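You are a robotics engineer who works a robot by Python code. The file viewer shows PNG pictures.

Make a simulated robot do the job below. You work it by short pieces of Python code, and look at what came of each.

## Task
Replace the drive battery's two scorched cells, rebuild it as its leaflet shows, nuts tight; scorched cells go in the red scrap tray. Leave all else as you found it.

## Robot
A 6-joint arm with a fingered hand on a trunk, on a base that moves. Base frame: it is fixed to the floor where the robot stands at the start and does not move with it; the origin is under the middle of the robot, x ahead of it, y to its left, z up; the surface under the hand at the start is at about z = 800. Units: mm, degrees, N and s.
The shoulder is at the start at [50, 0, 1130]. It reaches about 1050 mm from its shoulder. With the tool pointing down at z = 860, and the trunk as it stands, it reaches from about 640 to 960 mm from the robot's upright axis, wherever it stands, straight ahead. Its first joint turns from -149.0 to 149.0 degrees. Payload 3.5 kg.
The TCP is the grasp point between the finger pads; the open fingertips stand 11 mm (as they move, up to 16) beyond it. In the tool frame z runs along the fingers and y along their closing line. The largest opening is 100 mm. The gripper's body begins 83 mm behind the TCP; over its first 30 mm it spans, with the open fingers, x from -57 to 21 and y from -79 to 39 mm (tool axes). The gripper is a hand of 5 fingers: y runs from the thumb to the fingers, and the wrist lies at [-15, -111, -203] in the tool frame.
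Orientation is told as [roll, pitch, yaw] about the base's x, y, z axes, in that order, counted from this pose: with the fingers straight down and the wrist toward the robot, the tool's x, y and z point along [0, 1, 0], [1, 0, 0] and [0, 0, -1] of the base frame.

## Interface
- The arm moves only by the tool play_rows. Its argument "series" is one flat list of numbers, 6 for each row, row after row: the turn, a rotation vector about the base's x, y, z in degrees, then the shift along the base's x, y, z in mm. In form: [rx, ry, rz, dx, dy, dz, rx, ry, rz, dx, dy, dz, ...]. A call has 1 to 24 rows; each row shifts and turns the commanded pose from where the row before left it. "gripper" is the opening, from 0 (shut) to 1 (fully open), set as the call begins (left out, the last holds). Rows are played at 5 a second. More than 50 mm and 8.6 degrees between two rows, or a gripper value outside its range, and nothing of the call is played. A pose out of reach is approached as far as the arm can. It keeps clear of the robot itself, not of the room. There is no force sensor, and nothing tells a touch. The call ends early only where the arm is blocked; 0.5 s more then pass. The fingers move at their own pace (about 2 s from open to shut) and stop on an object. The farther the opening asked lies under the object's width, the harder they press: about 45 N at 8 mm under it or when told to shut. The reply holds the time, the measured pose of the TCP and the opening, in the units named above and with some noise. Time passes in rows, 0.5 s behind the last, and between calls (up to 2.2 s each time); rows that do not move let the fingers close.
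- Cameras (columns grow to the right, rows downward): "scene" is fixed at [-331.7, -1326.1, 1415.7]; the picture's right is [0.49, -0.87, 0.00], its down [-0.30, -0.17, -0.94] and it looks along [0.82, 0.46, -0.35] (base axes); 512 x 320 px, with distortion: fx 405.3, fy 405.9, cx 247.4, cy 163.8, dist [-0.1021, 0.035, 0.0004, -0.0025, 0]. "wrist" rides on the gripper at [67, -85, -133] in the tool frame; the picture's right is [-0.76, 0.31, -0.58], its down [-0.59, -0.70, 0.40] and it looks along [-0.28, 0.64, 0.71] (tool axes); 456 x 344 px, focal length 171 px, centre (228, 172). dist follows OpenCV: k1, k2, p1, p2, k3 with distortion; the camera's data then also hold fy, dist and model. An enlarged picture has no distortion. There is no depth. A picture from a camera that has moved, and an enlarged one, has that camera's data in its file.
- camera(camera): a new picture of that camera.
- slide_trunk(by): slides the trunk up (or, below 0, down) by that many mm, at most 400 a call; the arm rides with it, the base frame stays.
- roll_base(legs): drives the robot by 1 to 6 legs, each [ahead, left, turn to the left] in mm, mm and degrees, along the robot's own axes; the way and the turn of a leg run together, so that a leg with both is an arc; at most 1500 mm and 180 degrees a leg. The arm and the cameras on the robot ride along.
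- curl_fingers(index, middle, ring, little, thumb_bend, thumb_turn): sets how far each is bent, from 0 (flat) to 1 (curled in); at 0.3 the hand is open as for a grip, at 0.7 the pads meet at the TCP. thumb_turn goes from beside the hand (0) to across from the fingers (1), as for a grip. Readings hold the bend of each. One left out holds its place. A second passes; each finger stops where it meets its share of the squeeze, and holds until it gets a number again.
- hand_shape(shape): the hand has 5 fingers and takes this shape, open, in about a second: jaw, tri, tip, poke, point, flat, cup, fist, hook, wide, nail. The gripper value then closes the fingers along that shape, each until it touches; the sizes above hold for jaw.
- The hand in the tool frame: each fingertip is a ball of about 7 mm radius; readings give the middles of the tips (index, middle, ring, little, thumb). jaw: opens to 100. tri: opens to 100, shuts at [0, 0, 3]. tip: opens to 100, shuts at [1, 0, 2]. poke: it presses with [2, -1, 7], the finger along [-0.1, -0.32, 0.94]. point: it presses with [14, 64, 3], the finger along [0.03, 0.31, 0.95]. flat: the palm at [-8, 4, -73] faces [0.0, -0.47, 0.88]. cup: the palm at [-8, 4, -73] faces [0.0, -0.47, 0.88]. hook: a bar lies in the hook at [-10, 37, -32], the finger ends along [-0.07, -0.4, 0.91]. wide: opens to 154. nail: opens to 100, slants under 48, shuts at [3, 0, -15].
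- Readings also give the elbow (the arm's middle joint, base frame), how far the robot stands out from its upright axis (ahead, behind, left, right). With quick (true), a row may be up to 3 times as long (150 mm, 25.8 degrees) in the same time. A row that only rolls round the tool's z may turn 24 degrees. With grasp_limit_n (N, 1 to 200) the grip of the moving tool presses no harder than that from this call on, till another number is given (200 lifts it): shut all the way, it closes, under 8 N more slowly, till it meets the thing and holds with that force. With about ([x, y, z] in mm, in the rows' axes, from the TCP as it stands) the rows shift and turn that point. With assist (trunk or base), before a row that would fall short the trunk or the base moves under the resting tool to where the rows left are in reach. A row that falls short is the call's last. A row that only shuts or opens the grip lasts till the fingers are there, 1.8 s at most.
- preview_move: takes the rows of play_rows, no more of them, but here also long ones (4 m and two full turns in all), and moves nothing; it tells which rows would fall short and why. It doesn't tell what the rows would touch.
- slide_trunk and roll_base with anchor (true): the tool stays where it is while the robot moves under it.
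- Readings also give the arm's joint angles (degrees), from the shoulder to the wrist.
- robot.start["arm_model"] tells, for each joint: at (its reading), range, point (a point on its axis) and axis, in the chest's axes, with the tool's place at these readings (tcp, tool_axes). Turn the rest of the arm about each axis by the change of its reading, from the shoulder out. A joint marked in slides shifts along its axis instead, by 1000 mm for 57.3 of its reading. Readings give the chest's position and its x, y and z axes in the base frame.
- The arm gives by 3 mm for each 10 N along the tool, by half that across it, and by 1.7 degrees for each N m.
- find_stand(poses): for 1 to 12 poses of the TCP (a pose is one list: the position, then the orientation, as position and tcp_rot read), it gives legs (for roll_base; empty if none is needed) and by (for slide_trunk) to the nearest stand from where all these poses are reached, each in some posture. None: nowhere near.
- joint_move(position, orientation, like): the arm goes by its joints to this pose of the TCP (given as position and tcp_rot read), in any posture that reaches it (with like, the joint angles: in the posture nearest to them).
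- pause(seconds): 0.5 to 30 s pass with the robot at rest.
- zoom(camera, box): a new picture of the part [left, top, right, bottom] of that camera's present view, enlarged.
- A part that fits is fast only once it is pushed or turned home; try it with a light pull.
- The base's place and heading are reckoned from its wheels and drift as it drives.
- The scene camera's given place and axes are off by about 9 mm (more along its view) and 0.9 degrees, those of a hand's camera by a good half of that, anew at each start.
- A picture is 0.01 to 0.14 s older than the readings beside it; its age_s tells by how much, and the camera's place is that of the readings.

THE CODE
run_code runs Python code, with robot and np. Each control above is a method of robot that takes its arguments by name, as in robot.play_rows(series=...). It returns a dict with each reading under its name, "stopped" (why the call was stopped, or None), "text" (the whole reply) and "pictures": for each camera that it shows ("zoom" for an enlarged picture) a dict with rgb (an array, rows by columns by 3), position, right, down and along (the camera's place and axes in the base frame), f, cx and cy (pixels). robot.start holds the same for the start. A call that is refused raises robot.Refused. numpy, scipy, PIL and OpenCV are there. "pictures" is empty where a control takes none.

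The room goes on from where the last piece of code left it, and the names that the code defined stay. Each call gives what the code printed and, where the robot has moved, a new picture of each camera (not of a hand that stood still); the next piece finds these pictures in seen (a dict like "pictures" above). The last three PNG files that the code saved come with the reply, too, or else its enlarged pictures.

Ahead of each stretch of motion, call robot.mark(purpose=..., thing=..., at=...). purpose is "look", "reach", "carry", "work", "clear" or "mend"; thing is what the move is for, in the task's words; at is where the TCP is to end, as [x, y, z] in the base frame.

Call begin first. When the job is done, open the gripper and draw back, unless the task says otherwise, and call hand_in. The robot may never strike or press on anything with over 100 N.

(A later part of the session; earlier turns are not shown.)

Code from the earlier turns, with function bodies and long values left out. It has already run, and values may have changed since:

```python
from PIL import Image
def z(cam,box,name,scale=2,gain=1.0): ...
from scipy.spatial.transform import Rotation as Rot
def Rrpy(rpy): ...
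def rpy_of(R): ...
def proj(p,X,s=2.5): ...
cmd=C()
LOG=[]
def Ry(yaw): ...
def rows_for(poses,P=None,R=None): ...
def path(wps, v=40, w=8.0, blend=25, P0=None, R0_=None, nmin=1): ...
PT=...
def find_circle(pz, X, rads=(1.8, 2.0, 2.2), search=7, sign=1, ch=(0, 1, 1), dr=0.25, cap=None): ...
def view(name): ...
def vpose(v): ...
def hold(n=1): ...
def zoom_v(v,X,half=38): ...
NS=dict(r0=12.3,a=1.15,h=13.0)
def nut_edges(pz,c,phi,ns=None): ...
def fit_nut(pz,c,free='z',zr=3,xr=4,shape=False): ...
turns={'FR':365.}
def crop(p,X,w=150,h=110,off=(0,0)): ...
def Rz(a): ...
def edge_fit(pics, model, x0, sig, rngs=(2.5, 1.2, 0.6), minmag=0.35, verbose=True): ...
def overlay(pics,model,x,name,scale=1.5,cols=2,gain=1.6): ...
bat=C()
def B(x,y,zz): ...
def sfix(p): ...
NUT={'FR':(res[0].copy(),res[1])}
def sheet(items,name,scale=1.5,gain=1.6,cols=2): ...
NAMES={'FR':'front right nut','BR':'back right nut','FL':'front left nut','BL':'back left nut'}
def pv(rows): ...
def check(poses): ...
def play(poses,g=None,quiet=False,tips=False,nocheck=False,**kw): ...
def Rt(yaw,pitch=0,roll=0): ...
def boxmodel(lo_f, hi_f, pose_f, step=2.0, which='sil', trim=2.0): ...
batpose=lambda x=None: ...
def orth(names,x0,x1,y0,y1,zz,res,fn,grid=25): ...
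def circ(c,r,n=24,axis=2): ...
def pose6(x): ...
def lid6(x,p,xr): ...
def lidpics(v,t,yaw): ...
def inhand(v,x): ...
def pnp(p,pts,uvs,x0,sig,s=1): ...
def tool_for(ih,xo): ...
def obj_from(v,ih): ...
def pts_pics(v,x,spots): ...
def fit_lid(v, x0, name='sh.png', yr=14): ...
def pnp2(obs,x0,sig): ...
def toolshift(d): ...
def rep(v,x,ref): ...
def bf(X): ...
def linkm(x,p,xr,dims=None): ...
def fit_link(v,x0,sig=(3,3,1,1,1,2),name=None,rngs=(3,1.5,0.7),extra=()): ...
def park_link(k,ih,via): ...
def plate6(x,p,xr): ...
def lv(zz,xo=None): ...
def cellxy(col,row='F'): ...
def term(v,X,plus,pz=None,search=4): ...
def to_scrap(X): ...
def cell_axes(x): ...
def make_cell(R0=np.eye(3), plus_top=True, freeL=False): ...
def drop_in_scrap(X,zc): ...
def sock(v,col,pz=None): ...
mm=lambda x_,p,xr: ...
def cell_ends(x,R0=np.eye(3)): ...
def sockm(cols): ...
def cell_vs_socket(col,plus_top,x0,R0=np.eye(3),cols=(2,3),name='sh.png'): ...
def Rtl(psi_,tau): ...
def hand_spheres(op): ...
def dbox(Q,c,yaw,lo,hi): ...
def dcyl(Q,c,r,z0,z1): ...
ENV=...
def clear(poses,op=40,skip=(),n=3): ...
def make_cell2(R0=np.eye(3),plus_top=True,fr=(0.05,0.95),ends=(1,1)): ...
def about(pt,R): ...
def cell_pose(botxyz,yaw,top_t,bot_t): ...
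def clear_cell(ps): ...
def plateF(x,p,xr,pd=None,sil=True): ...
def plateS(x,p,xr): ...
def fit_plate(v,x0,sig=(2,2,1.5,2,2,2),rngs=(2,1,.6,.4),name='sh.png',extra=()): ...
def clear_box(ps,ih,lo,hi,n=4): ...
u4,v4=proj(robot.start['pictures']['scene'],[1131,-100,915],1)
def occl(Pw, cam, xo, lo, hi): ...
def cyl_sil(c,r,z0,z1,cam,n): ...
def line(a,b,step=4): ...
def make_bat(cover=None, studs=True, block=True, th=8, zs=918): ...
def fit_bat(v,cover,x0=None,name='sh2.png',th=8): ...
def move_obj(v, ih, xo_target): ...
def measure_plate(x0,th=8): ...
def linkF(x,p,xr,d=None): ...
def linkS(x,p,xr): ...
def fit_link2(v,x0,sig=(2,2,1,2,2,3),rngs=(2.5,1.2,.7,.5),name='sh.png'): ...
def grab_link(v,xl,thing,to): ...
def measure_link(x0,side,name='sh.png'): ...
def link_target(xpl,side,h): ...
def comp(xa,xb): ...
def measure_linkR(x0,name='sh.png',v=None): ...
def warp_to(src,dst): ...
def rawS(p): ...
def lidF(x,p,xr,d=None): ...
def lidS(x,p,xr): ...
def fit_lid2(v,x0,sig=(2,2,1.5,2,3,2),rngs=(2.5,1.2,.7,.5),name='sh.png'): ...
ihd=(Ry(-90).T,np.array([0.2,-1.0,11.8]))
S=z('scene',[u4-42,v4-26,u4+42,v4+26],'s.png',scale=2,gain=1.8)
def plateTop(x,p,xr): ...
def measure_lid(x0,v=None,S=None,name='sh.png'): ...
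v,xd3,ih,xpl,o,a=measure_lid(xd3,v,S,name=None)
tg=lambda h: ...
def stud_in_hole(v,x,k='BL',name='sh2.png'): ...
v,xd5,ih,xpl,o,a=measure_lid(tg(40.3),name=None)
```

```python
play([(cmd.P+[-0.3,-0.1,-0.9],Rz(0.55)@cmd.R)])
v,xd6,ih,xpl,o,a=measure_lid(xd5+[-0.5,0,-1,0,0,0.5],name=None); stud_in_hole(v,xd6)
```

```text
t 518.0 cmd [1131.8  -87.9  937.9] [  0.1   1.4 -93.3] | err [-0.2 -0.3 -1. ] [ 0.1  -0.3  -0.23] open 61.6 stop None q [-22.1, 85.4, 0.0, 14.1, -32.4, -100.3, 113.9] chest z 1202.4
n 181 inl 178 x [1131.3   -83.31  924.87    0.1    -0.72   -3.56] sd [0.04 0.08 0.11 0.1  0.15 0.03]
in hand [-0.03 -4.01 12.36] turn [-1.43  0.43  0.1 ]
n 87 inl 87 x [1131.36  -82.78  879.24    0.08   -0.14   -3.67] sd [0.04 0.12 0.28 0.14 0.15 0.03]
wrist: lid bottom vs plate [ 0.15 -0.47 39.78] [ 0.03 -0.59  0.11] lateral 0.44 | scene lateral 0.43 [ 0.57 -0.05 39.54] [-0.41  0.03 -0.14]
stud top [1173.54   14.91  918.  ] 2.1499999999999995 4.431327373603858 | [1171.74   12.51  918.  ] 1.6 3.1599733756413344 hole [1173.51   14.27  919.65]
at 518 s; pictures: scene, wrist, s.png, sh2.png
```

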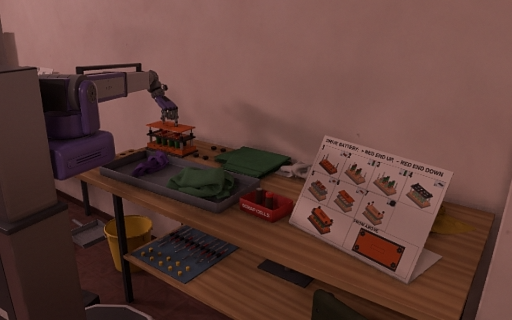

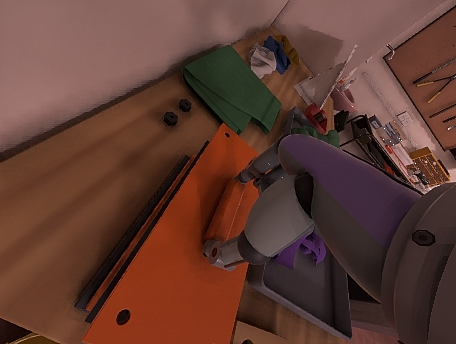

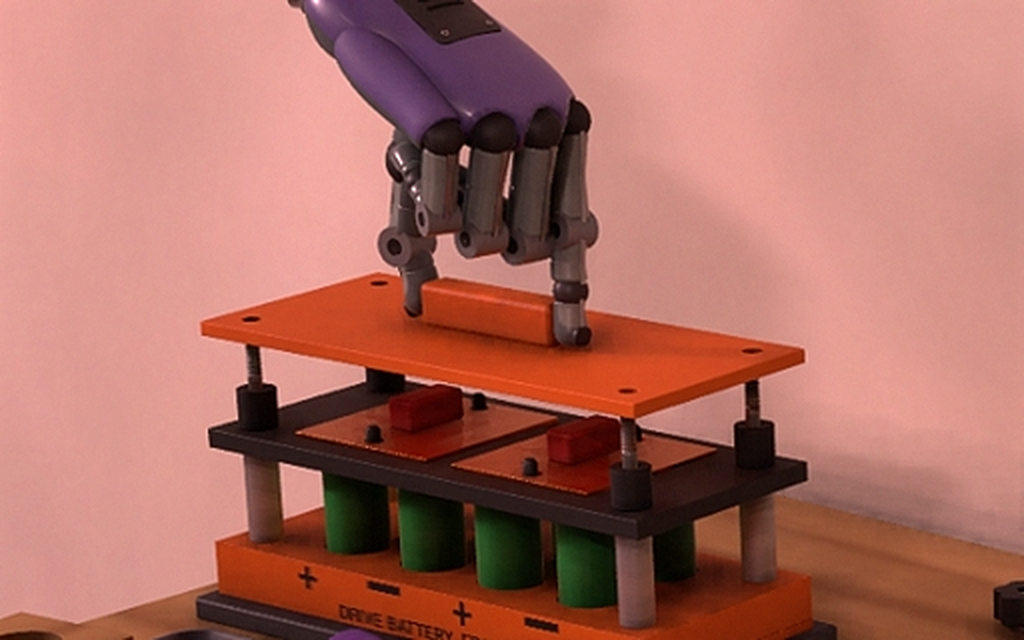

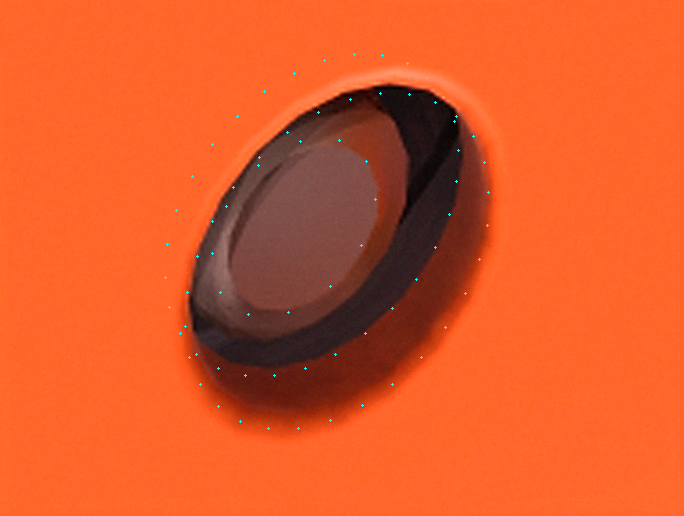

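```python
play([(cmd.P+[0,0.2,-d],cmd.R) for d in (1.8,4,6.5)])
v,xd7,ih,xpl,o,a=measure_lid(xd6+[0,0.2,-6.5,0,0,0],name=None)
```

```text
t 519.0 cmd [1131.8  -87.7  931.4] [  0.1   1.4 -93.3] | err [ 0.1 -0.9 -0.1] [ 0.1  -0.3  -0.23] open 61.6 stop None q [-22.0, 84.9, 0.0, 14.1, -32.3, -99.9, 114.2] chest z 1202.4
n 180 inl 177 x [1131.73  -84.84  918.84   -0.07   -0.17   -3.1 ] sd [0.04 0.08 0.1  0.1  0.15 0.03]
in hand [-0.48 -3.81 12.63] turn [-1.56 -0.18 -0.38]
n 87 inl 87 x [1132.18  -84.39  879.45    0.05   -0.15   -3.63] sd [0.04 0.12 0.27 0.14 0.15 0.03]
wrist: lid bottom vs plate [-0.32 -0.45 33.53] [-0.12 -0.02  0.53] lateral 0.11 | scene lateral 0.05 [ 0.16  0.09 33.71] [-0.35  0.33  0.4 ]
at 519 s; pictures: scene, wrist, s.png
```

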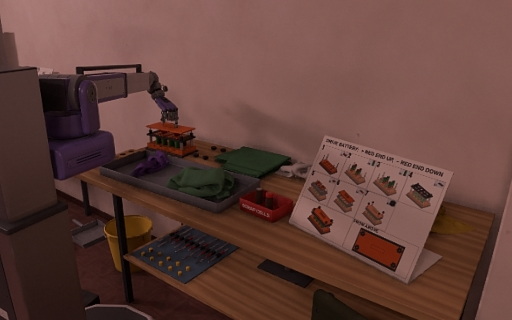

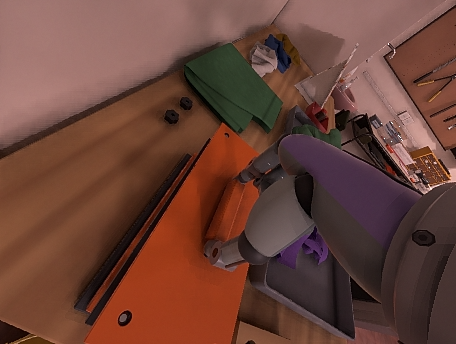

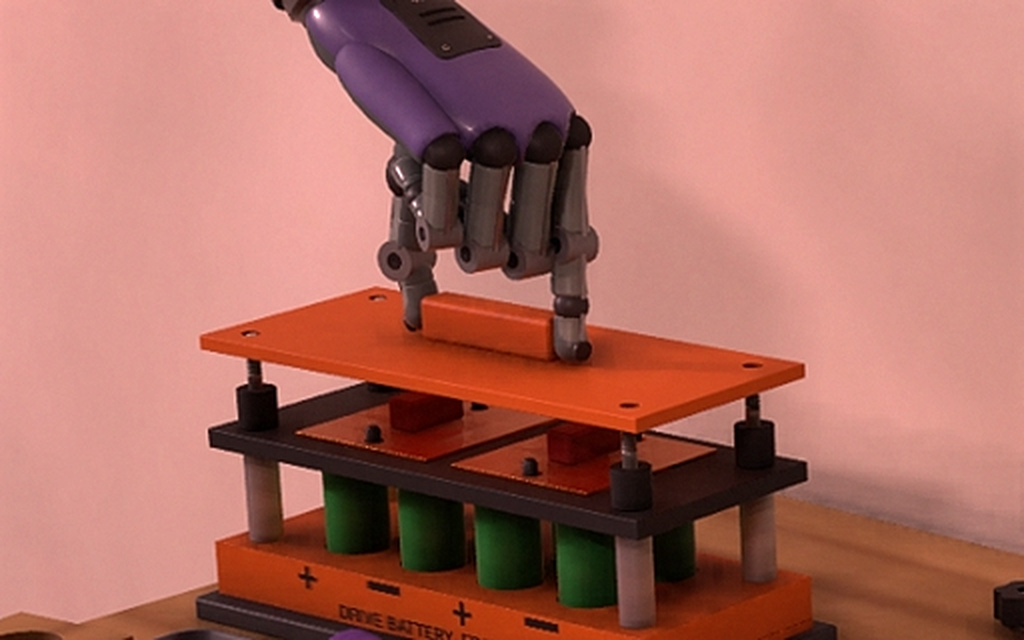

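```python
play([(cmd.P+[0.2,0.3,-d],cmd.R) for d in (3,7.5,12,15.8,18.2)],tips=True)
v,xd8,ih,xpl,o,a=measure_lid(xd7+[0.2,0.3,-17.3,0,0,-0.2],name=None)
```

```text
t 520.2 cmd [1132.   -87.4  913.2] [  0.1   1.4 -93.3] | err [ 0.1  0.2 -0.1] [ 0.1  -0.4  -0.24] open 61.6 stop None q [-22.1, 83.5, 0.0, 14.3, -32.1, -98.7, 115.1] chest z 1202.5
  tips [[-0.5, 34.6, 3.7], [-7.9, -16.3, -48.3], [-22.7, -20.5, -54.6], [-31.9, -17.3, -62.5], [-1.0, -42.5, 4.3]] bend [0.46, 1.0, 1.0, 1.0, 0.43, 1.0]
n 174 inl 165 x [1131.45  -82.71  901.44    0.25   -0.44   -3.2 ] sd [0.04 0.07 0.1  0.1  0.16 0.03]
in hand [-0.56 -3.87 12.41] turn [-1.27  0.07 -0.24]
Traceback (most recent call last):
  File "code155", line 2, in <module>
    v,xd8,ih,xpl,o,a=measure_lid(xd7+[0.2,0.3,-17.3,0,0,-0.2],name=None)
                     ~~~~~~~~~~~^^^^^^^^^^^^^^^^^^^^^^^^^^^^^^^^^^^^^^^^
  File "code151", line 11, in measure_lid
    xp,sd=edge_fit(pics,pm,xp0,[2,2,.6,.15,.15,.5],rngs=(2.5,1.2,.6,.4),minmag=0.25)
          ~~~~~~~~^^^^^^^^^^^^^^^^^^^^^^^^^^^^^^^^^^^^^^^^^^^^^^^^^^^^^^^^^^^^^^^^^^
  File "code28", line 47, in edge_fit
    s=least_squares(f,x); x=s.x
  File "code28", line 45, in f
    res=np.concatenate(res); sc=max(1.0,rg)
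ValueError: need at least one array to concatenate
at 520 s; pictures: scene, wrist, 1320_zoom.png, 1321_zoom.png, 1322_zoom.png
```

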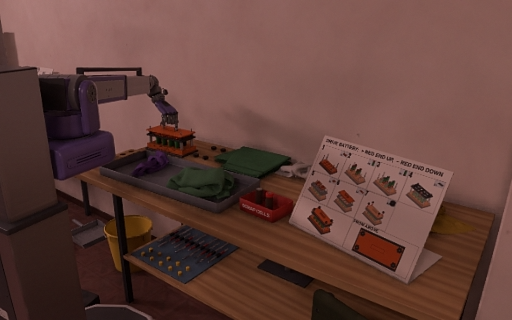

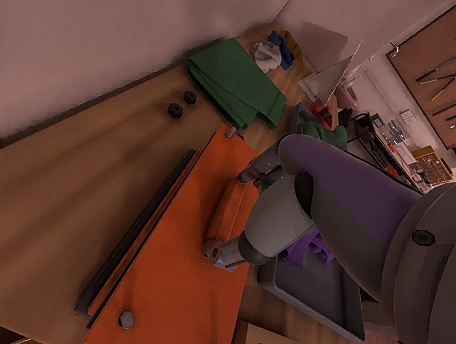

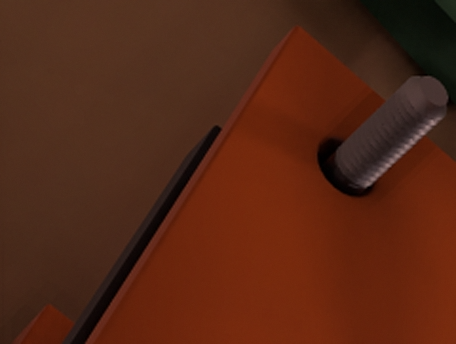

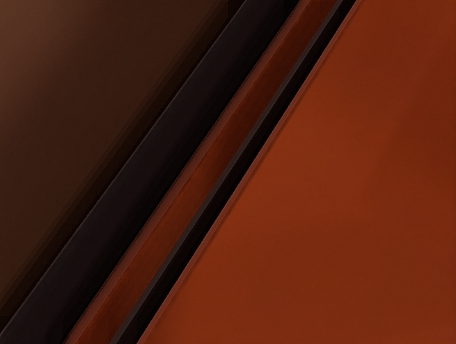

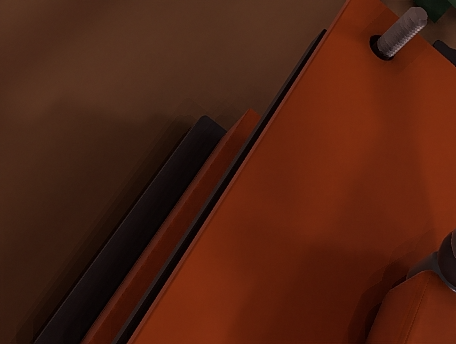

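```python
for i,(P,R,r_) in enumerate(LOG[:62]):
    e=Rot.from_matrix(Rrpy(r_['tcp_rot'])@R.T).as_rotvec(degrees=True)
    print(i,r_['time_s'],P.round(1),round(rpy_of(R)[2],1),'err',(np.array(r_['position'])-P).round(1),e.round(1),'op',r_['opening'],[r_['fingertips'][j] for j in (0,1,4)])
print(NS,turns,NAMES)
```

```text
. ] -93.0 err [-0.8  0.7 -0.1] [-0.1 -0.2 -0.2] op 40.0 [[9.2, 25.7, 3.0], [-9.3, 26.2, 2.8], [0.4, -26.7, 2.5]]
7 21.5 [1090.1 -182.3  914. ] -105.6 err [-0.9  0.5 -0.1] [ 0.1  0.1 -0.1] op 40.0 [[9.2, 25.7, 3.0], [-9.3, 26.2, 2.8], [0.4, -26.7, 2.5]]
8 23.2 [1090.1 -182.3  914. ] -105.6 err [-0.4  2.1  0.7] [0.1 0.1 0. ] op 17.2 [[9.0, 14.9, 3.9], [-7.5, 15.7, 3.3], [-1.0, -16.9, 1.7]]
9 25.9 [1090.1 -182.3  916.5] 74.4 err [ 0.9  1.1 -1.3] [0. 0. 0.] op 15.2 [[10.1, 14.8, 3.7], [-8.3, 14.9, 2.8], [1.5, -15.6, 3.0]]
10 29.5 [1090.1 -182.3  914.5] -105.6 err [0.1 0.6 1.1] [-0.2 -0.4  0. ] op 36.2 [[10.0, 24.8, 4.0], [-8.3, 25.0, 3.8], [-0.1, -25.9, 2.8]]
11 32.9 [1090.1 -182.3  917. ] 74.4 err [ 0.2  0.2 -0.3] [-0.1 -0.2  0. ] op 15.0 [[9.5, 14.9, 2.9], [-7.8, 15.7, 3.2], [-0.8, -16.8, 3.1]]
12 36.6 [1090.1 -182.3  915. ] -105.6 err [-1.1  2.   1.4] [-0.1 -0.3  0.1] op 37.1 [[8.7, 25.3, 4.5], [-8.4, 24.9, 4.1], [0.5, -26.7, 2.3]]
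13 40.3 [1090.1 -182.3  917.5] 74.4 err [-0.8  1.   0.5] [-0.1 -0.2  0. ] op 14.1 [[7.7, 14.2, 3.7], [-6.7, 14.1, 3.9], [0.4, -18.3, 3.6]]
14 43.7 [1090.1 -182.3  915.5] -107.0 err [0.2 0.5 2. ] [-0.2 -0.4 -0.2] op 38.5 [[9.2, 25.6, 2.7], [-8.8, 24.9, 3.9], [0.1, -26.0, 1.8]]
15 47.3 [1090.1 -182.3  918. ] 73.0 err [-1.5  0.3  3.9] [ 0.  -0.3 -0.2] op 13.7 [[9.7, 14.1, 3.6], [-7.7, 15.6, 3.7], [1.3, -16.9, 2.1]]
16 50.9 [1090.1 -182.3  916. ] -107.0 err [-0.6 -0.1  2.5] [-0.2 -0.4 -0.3] op 36.5 [[9.2, 25.7, 3.8], [-7.3, 25.1, 2.7], [-0.5, -25.9, 3.6]]
17 54.8 [1090.1 -182.3  918.5] 73.0 err [0.2 1.3 0.5] [-0.1 -0.6 -0. ] op 12.4 [[8.2, 12.4, 3.9], [-7.9, 13.6, 3.4], [-0.3, -17.8, 2.8]]
18 58.4 [1090.1 -182.3  916.5] -108.0 err [-1.   1.3  0.9] [ 0.3 -0.4  0.2] op 36.2 [[8.3, 25.6, 4.3], [-8.6, 24.6, 4.1], [0.3, -25.9, 2.4]]
19 62.5 [1090.1 -182.3  919.5] 127.0 err [0.5 0.  2. ] [ 0.1 -0.1 -0.2] op 13.7 [[10.0, 15.6, 3.6], [-11.1, 13.7, 4.0], [0.1, -16.7, 3.4]]
20 66.7 [1090.1 -182.3  917.2] -113.0 err [-0.5  0.9  2. ] [ 0.1 -0.2 -0.3] op 37.5 [[9.3, 25.7, 3.3], [-9.6, 25.1, 3.8], [-0.9, -26.5, 2.7]]
21 70.9 [1090.1 -182.3  920.2] 127.0 err [-1.1  0.1  1.7] [ 0.   0.  -0.1] op 15.2 [[9.2, 14.2, 3.9], [-9.3, 14.7, 3.0], [-0.7, -15.9, 2.2]]
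22 74.7 [1090.2 -182.3  916.7] -113.0 err [-0.3  0.   1.3] [-0.2 -0.6 -0.2] op 36.7 [[8.3, 23.8, 4.4], [-8.8, 26.4, 3.8], [-0.3, -26.1, 4.1]]
23 78.4 [1090.2 -182.3  920.2] 127.0 err [ 1.   0.7 -0.8] [-0.1 -0.5 -0.3] op 13.9 [[9.6, 15.1, 2.7], [-10.1, 9.1, 2.4], [-1.2, -13.8, 1.9]]
24 79.0 [1090.2 -182.3  923.7] 127.0 err [ 2.4 -0.5  0.6] [-0.1 -0.5 -0.3] op 14.0 [[9.6, 15.1, 2.7], [-11.2, 9.0, 2.6], [-1.2, -13.8, 1.9]]
25 82.7 [1105. -308.  830.] 20.0 err [0.3 0.1 1.9] [ 0.3  0.1 -0.3] op 15.2 [[8.7, 14.6, 3.7], [-9.7, 10.6, 2.8], [-1.1, -15.9, 1.7]]
26 83.9 [1105.  -308.   811.3] 20.0 err [-1.  -0.2  2.6] [ 0.2  0.2 -0. ] op 15.3 [[10.3, 16.2, 4.2], [-9.8, 12.4, 4.5], [0.0, -14.6, 1.4]]
27 86.1 [1105.  -308.   839.3] 20.0 err [ 0.3 -1.3  2.6] [ 0.2  0.2 -0. ] op 37.0 [[8.7, 25.4, 3.1], [-8.6, 26.3, 3.5], [-0.4, -27.7, 3.9]]
28 90.4 [1162.3 -186.8  912.5] -109.0 err [0.1 1.5 2.3] [-0.1 -0.1  0. ] op 37.0 [[8.7, 25.4, 3.1], [-8.6, 26.3, 3.5], [-0.4, -27.7, 3.9]]
29 94.1 [1162.3 -186.8  912.5] 125.0 err [0.7 0.1 3.5] [-0.  -0.1  0.1] op 11.7 [[8.5, 13.9, 4.2], [-10.7, 12.4, 3.3], [2.1, -15.7, 2.0]]
30 98.1 [1162.3 -186.8  913. ] -109.0 err [0.9 0.7 2. ] [-0.  -0.3  0.1] op 38.4 [[8.6, 25.0, 3.5], [-9.1, 25.2, 4.4], [-0.9, -26.2, 1.5]]
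31 101.9 [1162.3 -186.8  913. ] 125.0 err [-1.8 -0.7  1.2] [-0.1  0.  -0. ] op 17.5 [[9.3, 12.4, 2.6], [-10.2, 14.9, 2.3], [2.3, -14.5, 1.5]]
32 106.0 [1162.3 -186.8  913.7] -109.0 err [-0.4  0.1  2.6] [-0.3 -0.1  0.2] op 38.4 [[9.3, 24.3, 4.0], [-9.0, 25.2, 2.3], [0.1, -26.1, 1.7]]
33 109.6 [1162.3 -186.8  913.7] 125.0 err [-2.8  0.2  2.4] [ 0.1 -0.1 -0.3] op 17.3 [[8.6, 14.0, 3.8], [-8.8, 16.6, 3.9], [1.1, -17.5, 2.1]]
34 113.7 [1162.3 -186.8  914.4] -109.0 err [-0.6  1.4  1.7] [-0.1 -0.3  0. ] op 35.1 [[8.3, 25.4, 4.1], [-8.8, 25.2, 4.0], [-0.6, -26.3, 2.4]]
35 117.3 [1162.3 -186.8  914.4] 125.0 err [-1.6  0.7  1.9] [ 0.  -0.2  0. ] op 16.0 [[9.0, 13.3, 3.8], [-10.1, 14.2, 3.8], [1.5, -16.7, 2.7]]
36 121.6 [1162.3 -186.8  915. ] -109.0 err [-1.2  1.1  0.5] [-0.2 -0.   0. ] op 36.1 [[8.9, 24.7, 3.9], [-8.0, 24.9, 4.7], [0.3, -26.1, 2.9]]
37 125.2 [1162.3 -186.8  915. ] 125.0 err [-1.4  1.6  0.9] [0.2 0.1 0.2] op 15.6 [[8.9, 14.9, 4.4], [-9.0, 13.5, 4.4], [1.6, -17.3, 3.1]]
38 129.3 [1162.3 -186.8  915.6] -109.0 err [-0.2  1.1  2.4] [-0.1 -0.1  0.1] op 37.1 [[8.8, 25.0, 3.9], [-10.0, 25.5, 4.0], [0.0, -26.5, 3.2]]
39 132.8 [1162.3 -186.8  915.6] 125.0 err [-2.3  0.3  1.8] [-0.1 -0.2  0. ] op 13.7 [[8.3, 12.6, 2.9], [-9.3, 14.2, 4.0], [0.6, -18.6, 3.6]]
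40 136.9 [1162.3 -186.8  916.3] -109.0 err [-0.8 -0.   2. ] [-0.3 -0.1  0.1] op 37.4 [[8.5, 24.9, 4.1], [-8.6, 24.5, 3.9], [-0.2, -26.1, 2.8]]
41 140.6 [1162.3 -186.8  921.3] 125.0 err [-2.2  0.5  1.2] [-0.2 -0.   0.1] op 18.8 [[9.5, 13.9, 3.9], [-10.3, 14.9, 3.9], [-0.4, -18.4, 1.1]]
42 144.7 [1240.  -314.   827.6] 40.0 err [-1.   1.9  2.8] [0.2 0.1 0.4] op 19.9 [[7.8, 13.1, 2.8], [-9.3, 14.5, 3.1], [-0.8, -17.7, 1.5]]
43 145.9 [1240.  -314.   811.6] 40.0 err [1.2 2.4 2.8] [0.2 0.2 0.4] op 19.9 [[7.8, 13.1, 2.8], [-9.3, 14.5, 3.1], [-0.8, -17.7, 1.5]]
44 148.1 [1240.  -314.   839.6] 40.0 err [-0.7  1.7  1.9] [0.2 0.1 0.4] op 39.5 [[8.3, 24.5, 4.4], [-9.2, 26.5, 4.0], [0.5, -26.4, 2.5]]
45 152.1 [1174.9   14.7  912.5] -79.0 err [-0.1  0.7  2.4] [-0.1  0.2  0.2] op 39.5 [[8.3, 24.5, 4.4], [-9.2, 26.5, 4.0], [0.5, -26.4, 2.5]]
46 152.6 [1174.3   13.6  912.5] -79.0 err [-0.7  1.   1.9] [-0.1  0.2  0.2] op 39.5 [[8.3, 24.5, 4.4], [-9.2, 26.5, 4.0], [0.5, -26.4, 2.5]]
47 156.6 [1174.3   13.6  912.5] 106.0 err [-1.7 -2.   2.5] [-0.2 -0.2  0. ] op 11.9 [[10.1, 13.5, 2.8], [-11.2, 15.9, 3.7], [2.6, -13.7, 1.6]]
48 160.4 [1174.5   13.3  913. ] -79.0 err [-0.9  1.3  3.6] [ 0.1 -0.4 -0. ] op 36.9 [[8.8, 25.2, 3.9], [-8.9, 24.7, 4.5], [0.4, -25.8, 3.0]]
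49 163.8 [1174.5   13.3  913. ] 106.0 err [-1.7  1.1  2.9] [-0.  -0.3 -0.4] op 15.2 [[9.1, 14.1, 3.3], [-9.6, 14.1, 2.9], [2.1, -18.4, 3.0]]
50 167.4 [1174.5   13.3  913.5] -79.0 err [0.8 1.9 2.3] [ 0.3 -0.3  0.3] op 36.7 [[9.3, 24.5, 4.1], [-7.6, 25.4, 4.6], [-0.3, -26.4, 3.6]]
51 170.6 [1174.5   13.3  913.5] 106.0 err [-2.8  0.6  2.4] [-0.3 -0.3 -0.3] op 16.7 [[8.7, 13.6, 3.0], [-7.5, 15.2, 2.7], [3.3, -17.3, 3.1]]
52 174.3 [1174.5   13.3  914. ] -79.0 err [-0.6  1.5  1.6] [-0.1 -0.2  0. ] op 38.3 [[9.0, 25.3, 4.3], [-7.1, 25.1, 3.7], [-0.4, -25.8, 1.8]]
53 177.7 [1174.5   13.3  914. ] 106.0 err [-0.7 -1.   2.6] [-0.2 -0.3  0. ] op 19.0 [[8.8, 14.6, 4.1], [-8.7, 15.2, 2.9], [2.0, -15.9, 2.2]]
54 181.4 [1174.5   13.3  914.6] -79.0 err [0.1 0.5 1.3] [ 0.1 -0.3 -0.1] op 38.6 [[8.6, 25.3, 3.8], [-9.0, 24.4, 3.3], [0.2, -26.1, 1.5]]
55 184.8 [1174.5   13.3  914.6] 106.0 err [-3.2  0.2  2. ] [-0.2 -0.3 -0.1] op 18.2 [[9.6, 14.0, 3.7], [-8.8, 16.2, 3.4], [2.4, -17.0, 2.1]]
56 188.3 [1174.5   13.3  915.1] -79.0 err [-0.2  0.3  1.9] [ 0.1 -0.2 -0. ] op 36.1 [[9.6, 24.1, 5.0], [-9.5, 24.8, 3.6], [0.8, -26.3, 2.5]]
57 191.8 [1174.5   13.3  915.1] 106.0 err [-0.9 -0.5  1.5] [-0.1  0.1 -0. ] op 17.7 [[8.1, 14.2, 3.9], [-9.7, 16.1, 2.2], [3.0, -16.4, 3.1]]
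58 195.4 [1174.5   13.3  915.6] -79.0 err [0.  1.1 1.9] [ 0.3 -0.3  0.2] op 36.5 [[9.5, 24.7, 4.6], [-9.0, 24.7, 3.9], [-0.1, -26.0, 3.4]]
59 198.5 [1174.5   13.3  915.6] 106.0 err [-2.5  0.4  1.2] [-0.3  0.2 -0.1] op 18.2 [[9.2, 12.3, 2.8], [-7.9, 13.9, 3.4], [3.5, -17.3, 1.9]]
60 202.2 [1174.5   13.3  916.1] -79.0 err [-0.2  2.2  2.5] [ 0.3 -0.3 -0.3] op 38.1 [[8.2, 25.0, 3.7], [-7.7, 24.9, 3.9], [0.2, -26.1, 2.6]]
61 205.4 [1174.5   13.3  916.1] 106.0 err [0.  0.2 0.5] [-0.  -0.2 -0.2] op 19.6 [[9.2, 15.3, 3.0], [-7.7, 14.6, 4.0], [1.7, -18.1, 1.8]]
{'r0': 12.25, 'a': 1.2, 'h': 11.8} {'FR': 1800.0, 'BR': 1638, 'BL': 1665, 'FL': 1645} {'FR': 'front right nut', 'BR': 'back right nut', 'FL': 'front left nut', 'BL': 'back left nut'}
at 520 s; pictures: none, as the robot has not moved
```

```python
ENV['lid']=lambda Q:dbox(Q,bat.c,bat.yaw,[-50,-115,872],[50,115,902])
ENV['handle']=lambda Q:dbox(Q,bat.c,bat.yaw,[-8,-35,900],[8,35,918])
ENV['cloth']=lambda Q:dbox(Q,[1070,-350],-4,[0,-330,801],[240,0,834])
for k in [k for k in ENV if k.startswith('cell')]: ENV.pop(k)
robot.mark(purpose='clear',thing='lid',at=(cmd.P+[0,0,30]).tolist())
play(hold(2)+[(cmd.P+[0,0,8],cmd.R),(cmd.P+[0,0,26],cmd.R)],g=0.88)
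v=view('lid_left'); xd9=fit_lid2(v,np.array([1131.4,-83.8,901.5,0,0,-3.3]),sig=(2,2,1,.5,.5,1),name='sh2.png')
Xn=NUT['FR'][0]
robot.mark(purpose='reach',thing='front right nut',at=[Xn[0],Xn[1],813])
ps=path([(cmd.P+[-2,-15,16],Ry(-86)),([1112,-255,955],Ry(-45)),([Xn[0],Xn[1],905],Ry(-18)),([Xn[0],Xn[1],872],Ry(-8))],v=42,w=8.2,blend=20)
clear(ps,op=90,n=4)
play(ps)
r=robot.hand_shape(shape='tri'); cmd.r=r
ps=path([([Xn[0],Xn[1],840],Ry(-2))],v=9,w=4); clear(ps+[(np.r_[Xn[:2],813],Ry(-2))],op=40,n=4)
play(ps,g=0.38,tips=True)
v=view('nutFR_again'); pz=zoom_v(v,Xn,half=26); res=fit_nut(pz,Xn,free='xy',xr=4); print(res[:3])
sheet([(pz,[tuple(x) for x in proj(pz,nut_edges(pz,res[0],res[1])[0][::3],1)])],'sh.png',scale=2,gain=2.5)
```

```text
t 522.5 cmd [1132.   -87.4  939.2] [  0.1   1.4 -93.3] | err [-1.5 -1.4  1. ] [-0.08 -0.09 -0.33] open 93.8 stop None q [-22.1, 85.5, 0.0, 14.0, -32.4, -100.4, 113.9] chest z 1202.4
n 182 inl 167 x [1131.81  -82.65  902.8     0.06   -0.3    -3.36] sd [0.03 0.08 0.1  0.09 0.16 0.03]
[('handle', (np.float64(20.0), 0, 5)), ('studFR', (np.float64(28.4), 5, 5)), ('studBR', (np.float64(33.0), 2, 0)), ('lid', (np.float64(35.0), 0, 0))]
t 526.1 cmd [1104.8 -304.4  872. ] [ 0.  0. -8.] | err [ 0.7  0.1 -0.2] [ 0.01  0.1  -0.1 ] open 93.8 stop None q [5.3, 76.8, 0.0, 4.6, -2.6, -40.1, 4.2] chest z 1202.2
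[('table', (np.float64(1.5), 5, 5)), ('cloth', (np.float64(7.7), 5, 19)), ('lid', (np.float64(65.8), 5, 28)), ('purple', (np.float64(70.6), 5, 28))]
t 528.6 cmd [1104.8 -304.4  840. ] [ 0.  0. -2.] | err [-0.3 -0.1 -1.6] [-0.1  0.   0. ] open 40.9 stop None q [6.5, 73.6, 0.0, 5.0, 4.6, -36.7, -7.3] chest z 1202.2
  tips [[9.2, 23.1, 4.4], [-8.6, 24.2, 2.4], [-24.5, -16.7, -41.8], [-33.7, -16.5, -50.6], [0.6, -28.2, 1.8]] bend [0.57, 0.57, 0.94, 0.96, 0.53, 1.0]
(array([1104.79, -304.4 ,  817.  ]), np.float64(13.611353006179648), np.float64(1.1380752151511804))
at 529 s; pictures: scene, wrist, sh2.png, sh.png
```

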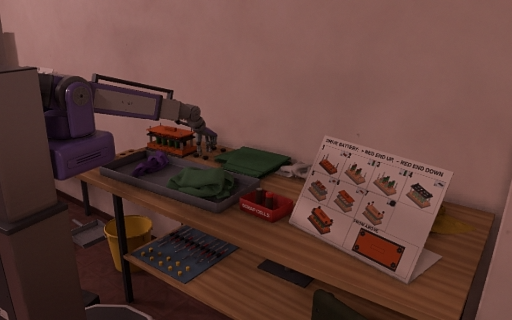

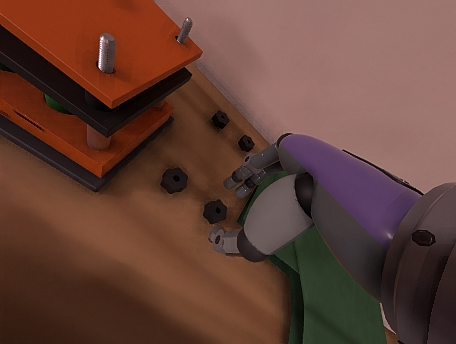

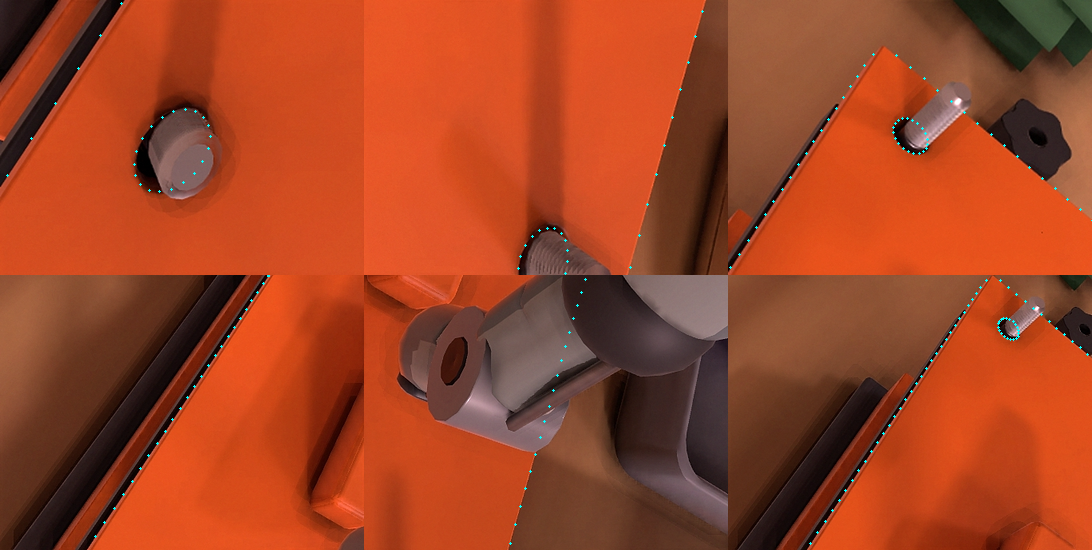

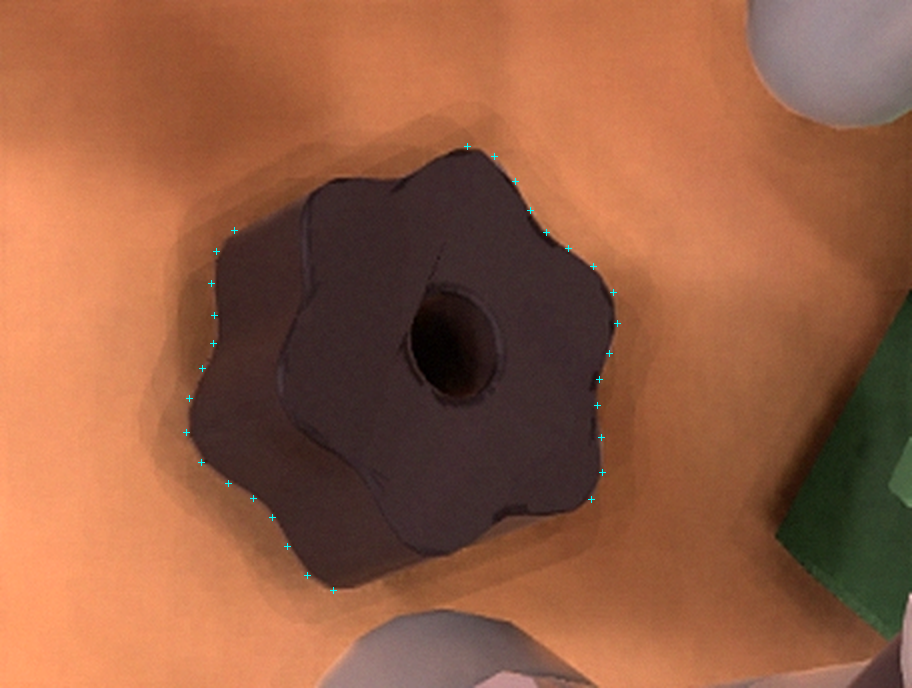

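```python
ND=dict(r0=12.25,a=1.2,h=11.8,rh=3.3)
def nutF(x,p,xr,d=None,inner=True,hole=True):
    d=d or ND; Rr,tr=pose6(xr); cam=Rr.T@(p['position']-tr)
    th=np.linspace(0,2*np.pi,96,endpoint=False); k=6*th
    e=np.stack([np.cos(th),np.sin(th),0*th],-1); t_=np.stack([-np.sin(th),np.cos(th),0*th],-1)
    def outl(d):
        r=d['r0']+d['a']*np.cos(k); dr=-6*d['a']*np.sin(k); T=t_*r[:,None]+e*dr[:,None]; return e*r[:,None],T/np.linalg.norm(T,axis=1)[:,None]
    P0,T0=outl(ND); n=np.stack([T0[:,1],-T0[:,0],0*th],-1); vd=cam*[1,1,0]; vd/=np.linalg.norm(vd); f=n@vd; g=e@vd
    top=(f<-0.05)&(g<-0.1); bot=(f>0.05)&(g>0.25); inn=(f>0.3)&(g>0.1)
    P,T=outl(d); L=[(P[top],T[top]),(P[bot]-[0,0,d['h']],T[bot])]
    if hole: L.append(circ([0,0,0],d['rh'],20))
    # upright silhouette lines at the two outermost lobes
    side=np.array([-vd[1],vd[0],0]); c=cam*[1,1,0]; ang=np.arctan2((P0-c)@side,-(P0-c)@vd)
    for j in (np.argmax(ang),np.argmin(ang)): L.append((np.array([P[j]-[0,0,zz_] for zz_ in np.linspace(1.5,10.3,7)]),np.tile([0,0,1.],(7,1))))
    P=np.concatenate([l[0] for l in L]); T=np.concatenate([l[1] for l in L]); R,t=pose6(x); return P@R.T+t,T@R.T
def nutS(x,p,xr): return nutF(x[:6],p,xr[:6],dict(zip(['r0','a','h','rh'],x[6:])))
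xs_,sd=edge_fit([pz],nutS,np.r_[res[0],0,0,res[1],12.25,1.2,11.8,3.3],[1,1,.1,.1,.1,3,.5,.3,1,.5],rngs=(.8,.5,.3),minmag=0.2)
overlay([pz],nutS,xs_,'sh.png',scale=2,gain=3.0)
P_,R_=vpose(v); print(P_)
# reach of the turning strokes at each stud
def lim(k,zz_,ys):
    out=[]
    for y_ in ys:
        T=(np.r_[PT[k][:2],zz_],Ry(y_)); mid=[(np.array([1100,-200,980.]),Ry(0)),(np.r_[PT[k][:2],940],Ry(0)),(np.r_[PT[k][:2],zz_],Ry(0))]+[(np.r_[PT[k][:2],zz_],Ry(a_)) for a_ in np.linspace(0,y_,15)[1:]]
        t=pv(rows_for(mid))['text']; out.append((y_,'every row' in t))
    return out
for k in ('FR','BR','FL','BL'):
    print(k,'hi',[y_ for y_,ok in lim(k,916,range(100,156,5)) if ok],'lo',[y_ for y_,ok in lim(k,916,range(-75,-136,-5)) if ok],'hover',[y_ for y_,ok in lim(k,940,range(70,146,10)) if ok])
```

```text
n 107 inl 107 x [1104.75 -304.35  817.     -0.      0.01   13.72   12.1     1.14   11.59
    3.27] sd [0.08 0.07 0.1  0.1  0.1  0.44 0.06 0.05 0.21 0.07]
[1104.45 -304.69  839.02]
FR hi [100, 105, 110, 115, 120, 125, 130, 135, 140, 145, 150, 155] lo [-75, -80, -85, -90, -95, -100, -105, -110, -115, -120, -125, -130, -135] hover [70, 80, 90, 100, 110, 120, 130, 140]
BR hi [100, 105, 110, 115, 120, 125, 130, 135, 140, 145, 150] lo [-75, -80, -85, -90, -95, -100, -105, -110, -115, -120, -125, -130, -135] hover [70, 80, 90, 100, 110, 120, 130, 140]
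FL hi [100, 105, 110, 115, 120, 125, 130, 135, 140, 145, 150, 155] lo [-75, -80, -85, -90, -95, -100, -105, -110, -115, -120, -125] hover [70, 80, 90, 100, 110, 120, 130, 140]
BL hi [100, 105, 110, 115, 120, 125] lo [-75, -80, -85, -90, -95] hover [70, 80, 90, 100, 110, 120]
at 529 s; pictures: scene, wrist, sh.png
```

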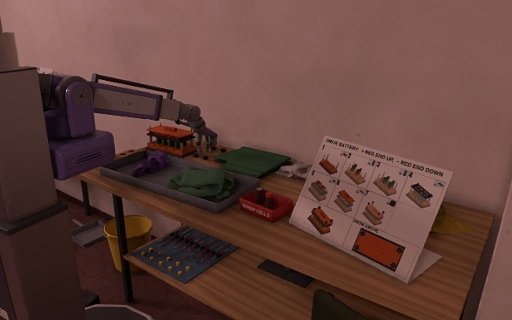

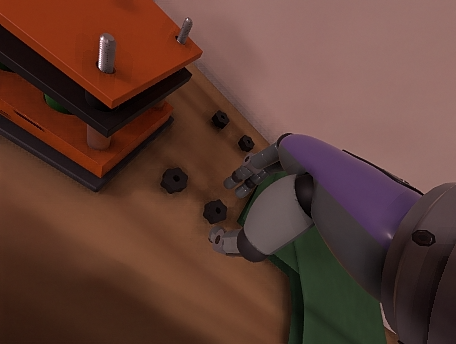

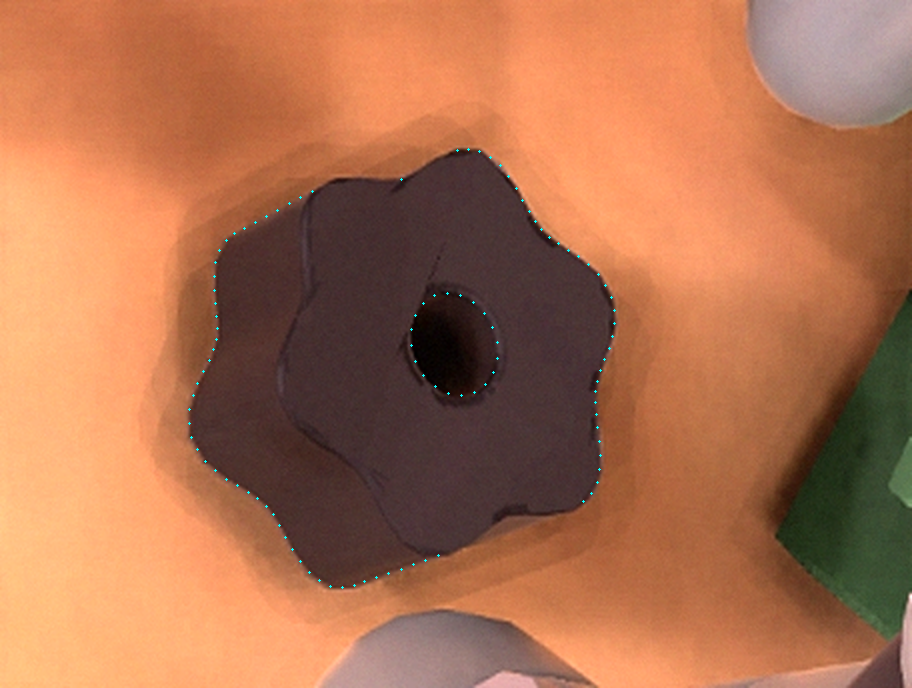

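```python
ND=dict(zip(['r0','a','h','rh'],xs_[6:])); xn=xs_[:6].copy()
def fit_nut6(v,x0,sig=(2,2,1,4,4,10),name='sh.png',search=True,half=24,tips=True,verbose=True):
    pz=zoom_v(v,np.array(x0[:3])-[0,0,5],half=half); x0=np.array(x0,float)
    P_,R_=vpose(v); TP=np.array(v['rd']['fingertips'])[[0,1,4]]@R_.T+P_
    if search:
        res=fit_nut(pz,x0[:3],free='xy',xr=3); x0[:2]=res[0][:2]; x0[5]=x0[5]+((res[1]-x0[5]+30)%60-30)
    def m(x,p,xr):
        P,T=nutF(x,p,xr); Pr,_=nutF(xr,p,xr); keep=np.ones(len(P),bool)
        if tips:
            d=Pr-p['position']; L=np.linalg.norm(d,axis=1); d=d/L[:,None]
            for c in list(TP)+[P_+R_@q for q in([0,-27,-8],[0,-23,-2])]:
                s=(c-p['position'])@d.T; dist=np.linalg.norm(p['position']+d*s[:,None]-c,axis=1); keep&=~((dist<7.6)&(s<L+2))
        return P[keep],T[keep]
    x,sd=edge_fit([pz],m,x0,sig,rngs=(1.5,.8,.5,.3),minmag=0.2,verbose=verbose)
    if name: overlay([pz],m,x,name,scale=1.6,gain=3.0)
    return x,pz,m
def nut_in_hand(v,x):
    P_,R_=vpose(v); R,t=pose6(x); top=R_.T@(t-P_); bot=R_.T@(t-R[:,2]*16-P_); ax=(bot-top)/16
    print('nut in hand: top',top,'bottom',bot,'tilt',np.degrees(ax[:2]),'phase',round((x[5]-rpy_of(R_)[2])%60,1)); return top,bot
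def grab_nut(k,xn,yaw):
    G=np.r_[xn[:2],813.3]-Ry(yaw)@[0,-1.2,0]
    play([(G+[0,0,d],Ry(yaw)) for d in (14,4.5,0)],quiet=True)
    play(hold(3),g=0,grasp_limit_n=14,tips=True)
    robot.mark(purpose='carry',thing=NAMES[k]+' onto its stud',at=[PT[k][0],PT[k][1],918])
    play([(G+[0,0,d],cmd.R) for d in (3,10,22)],tips=True)
    v=view('nut_up'); v['load']=1
    x,pz,m=fit_nut6(v,np.r_[vpose(v)[0]+cmd.R@[0,-1.2,-3.7],0,0,xn[5]]); top,bot=nut_in_hand(v,x)
    return v,x,top,bot
v,xn2,ntop,nbot=grab_nut('FR',xn,-2)
un,vn=proj(robot.start['pictures']['scene'],cmd.P,1)
S=z('scene',[un-42,vn-30,un+42,vn+22],'s.png',scale=2,gain=1.8)
```

```text
t 531.5 cmd [1105.9 -304.4  813.3] [ 0.  0. -2.] | err [ 0.2 -0.   0.7] [-0.1  0.   0. ] open 19.4 stop None q [6.5, 71.2, 0.0, 5.6, 4.8, -34.3, -7.6] chest z 1202.2
  tips [[7.7, 14.9, 3.7], [-9.1, 14.8, 4.2], [-22.5, -19.1, -46.3], [-31.9, -17.0, -56.6], [0.8, -17.3, 2.1]] bend [0.63, 0.64, 0.97, 1.0, 0.61, 1.0]
t 532.6 cmd [1105.9 -304.4  835.3] [ 0.  0. -2.] | err [-0.2 -0.  -0.9] [-0.1  0.   0. ] open 19.5 stop None q [6.4, 73.2, 0.0, 5.2, 4.5, -36.3, -7.2] chest z 1202.2
  tips [[7.7, 14.9, 3.7], [-9.1, 14.8, 4.2], [-23.1, -19.0, -54.1], [-32.9, -17.3, -61.8], [0.8, -17.3, 2.1]] bend [0.63, 0.64, 1.0, 1.0, 0.61, 1.0]
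n 91 inl 91 x [1104.89 -303.5   840.16   -0.28    2.26   11.52] sd [0.22 0.18 0.35 0.67 0.63 0.61]
nut in hand: top [ 0.63 -0.69 -5.11] bottom [ 0.44 -1.28 10.87] tilt [-0.7  -2.12] phase 13.5
at 533 s; pictures: scene, wrist, sh.png, s.png
```

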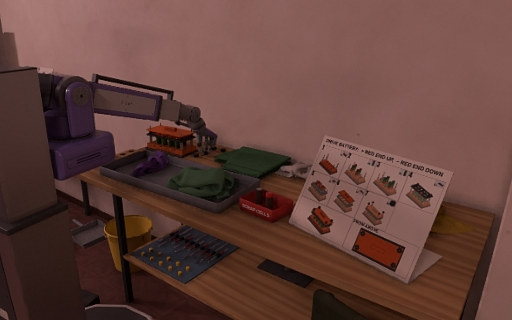

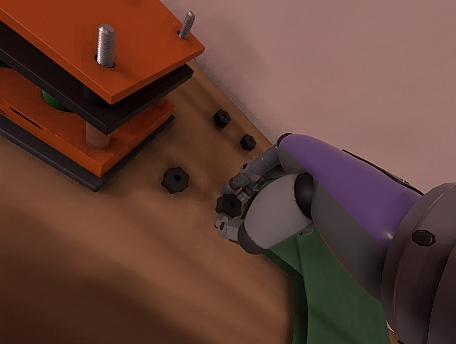

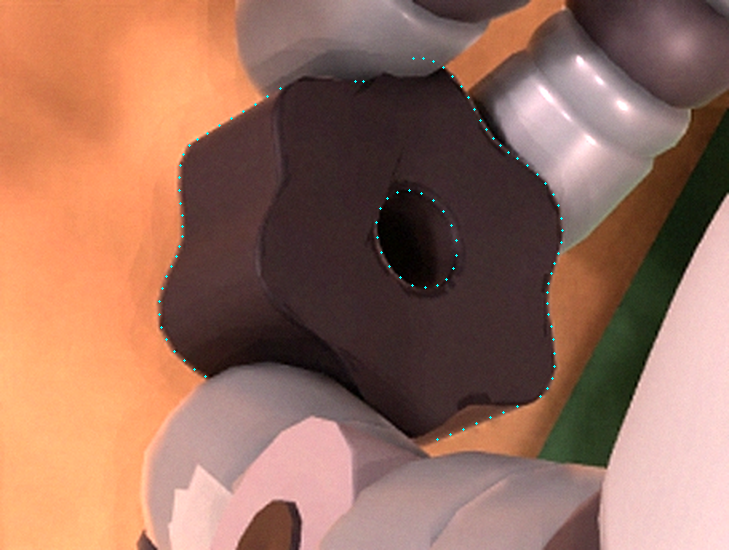

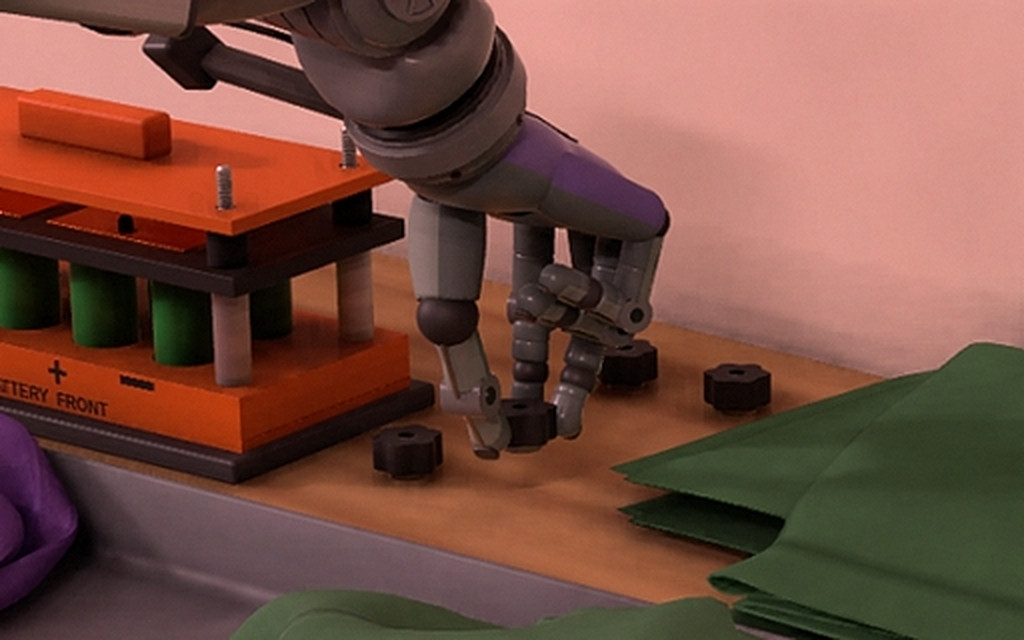

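```python
def nut_pose(botxyz,yaw,top,bot,lev=1.0):
    a=(bot-top)/np.linalg.norm(bot-top); a=a*[lev,lev,1]; a/=np.linalg.norm(a); R=Ry(yaw); w=R@a
    rv=np.cross(w,[0,0,-1]); R=Rot.from_rotvec(rv).as_matrix()@R
    return np.array(botxyz,float)-R@bot,R
Hs=nut_pose(np.r_[PT['FR'][:2],935],127,ntop,nbot,0.6)
ps=path([([1100,-290,900],Ry(35)),([1093,-235,950],Ry(80)),(Hs[0]+[0,-8,6],Rz(-14)@Hs[1]),Hs],v=34,w=8.3,blend=16)
clear(ps,op=24,n=3); print(len(ps),check(ps),np.linalg.norm(rows_for(ps)[:,:3],axis=1).max())
def clear_nut(ps):
    res={}
    for i,(P,R) in enumerate(ps):
        Q=np.array([P+R@(ntop+nbot)/2])
        for k,f in ENV.items():
            d=f(Q)[0]-15.5
            if k not in res or d<res[k][0]: res[k]=(round(float(d),1),i)
    print(sorted(res.items(),key=lambda a:a[1][0])[:3])
clear_nut(ps)
```

```text
[('studFR', (np.float64(20.4), 16, 5)), ('table', (np.float64(30.7), 0, 5)), ('lid', (np.float64(33.0), 16, 5))]
17 True 8.149253731343283
[('studFR', (9.5, 16)), ('table', (22.8, 0)), ('lid', (25.5, 16))]
at 533 s; pictures: scene, wrist
```

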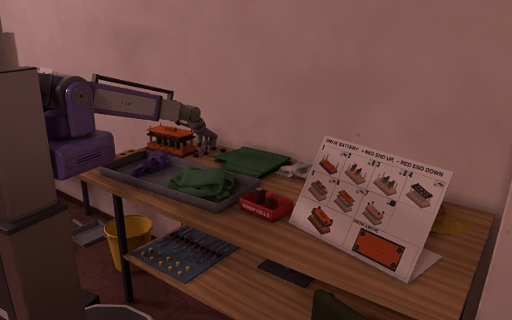

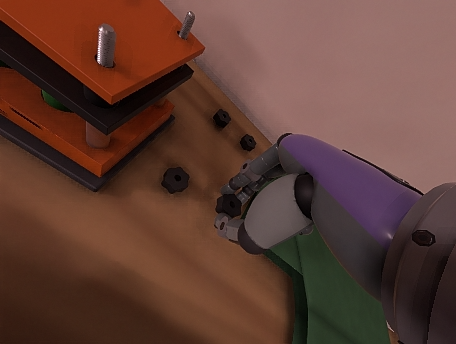

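```python
play(ps,tips=True)
v=view('nut_hover'); v['load']=1
P_,R_=vpose(v)
xn3,pz,m=fit_nut6(v,np.r_[P_+R_@ntop,0,0,127+13.5],sig=(2,2,1,4,4,10),name=None); ntop,nbot=nut_in_hand(v,xn3)
pz2=zoom_v(v,PT['FR']+[0,0,5],half=34)
overlay([pz,pz2],lambda _,p,__:(np.r_[m(xn3,p,xn3)[0],circ(PT['FR'],2,12)[0],circ(PT['FR']-[0,0,16.2],3.85,20)[0]],None),None,'sh.png',scale=1.3,gain=2.2)
def sc_stud(k,dz=8,name='s.png',gain=1.9):
    uu,vv_=proj(robot.start['pictures']['scene'],PT[k]+[0,0,dz],1)
    S=robot.zoom(camera='scene',box=[uu-42.5,vv_-26.5,uu+42.5,vv_+26.5])['pictures']['zoom']; Sf=sfix(S)
    if name:
        c=crop(Sf,PT[k]+[0,0,dz],150,110); Image.fromarray(np.clip(np.asarray(c['rgb'])*gain,0,255).astype('uint8')).resize((900,660),Image.LANCZOS).save(name)
    return Sf
Sf=sc_stud('FR',12)
```

```text
t 536.4 cmd [1089.1 -180.7  945.9] [  0.4  -1.3 127. ] | err [-0.6  0.2  0.9] [-0.15 -0.26  0.1 ] open 18.6 stop None q [0.7, 85.6, 0.0, 13.9, 30.8, -108.8, -123.8] chest z 1202.2
  tips [[9.5, 15.3, 3.4], [-9.1, 14.8, 4.2], [-22.3, -19.1, -54.5], [-31.8, -17.1, -63.3], [2.4, -17.3, 2.1]] bend [0.64, 0.64, 1.0, 1.0, 0.62, 1.0]
n 92 inl 92 x [1087.82 -182.56  952.49    0.86    0.5   139.84] sd [0.07 0.28 0.34 0.66 0.62 0.6 ]
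nut in hand: top [ 1.7  -1.18 -5.49] bottom [ 1.82 -1.67 10.5 ] tilt [ 0.44 -1.75] phase 12.7
at 536 s; pictures: scene, wrist, sh.png, s.png
```

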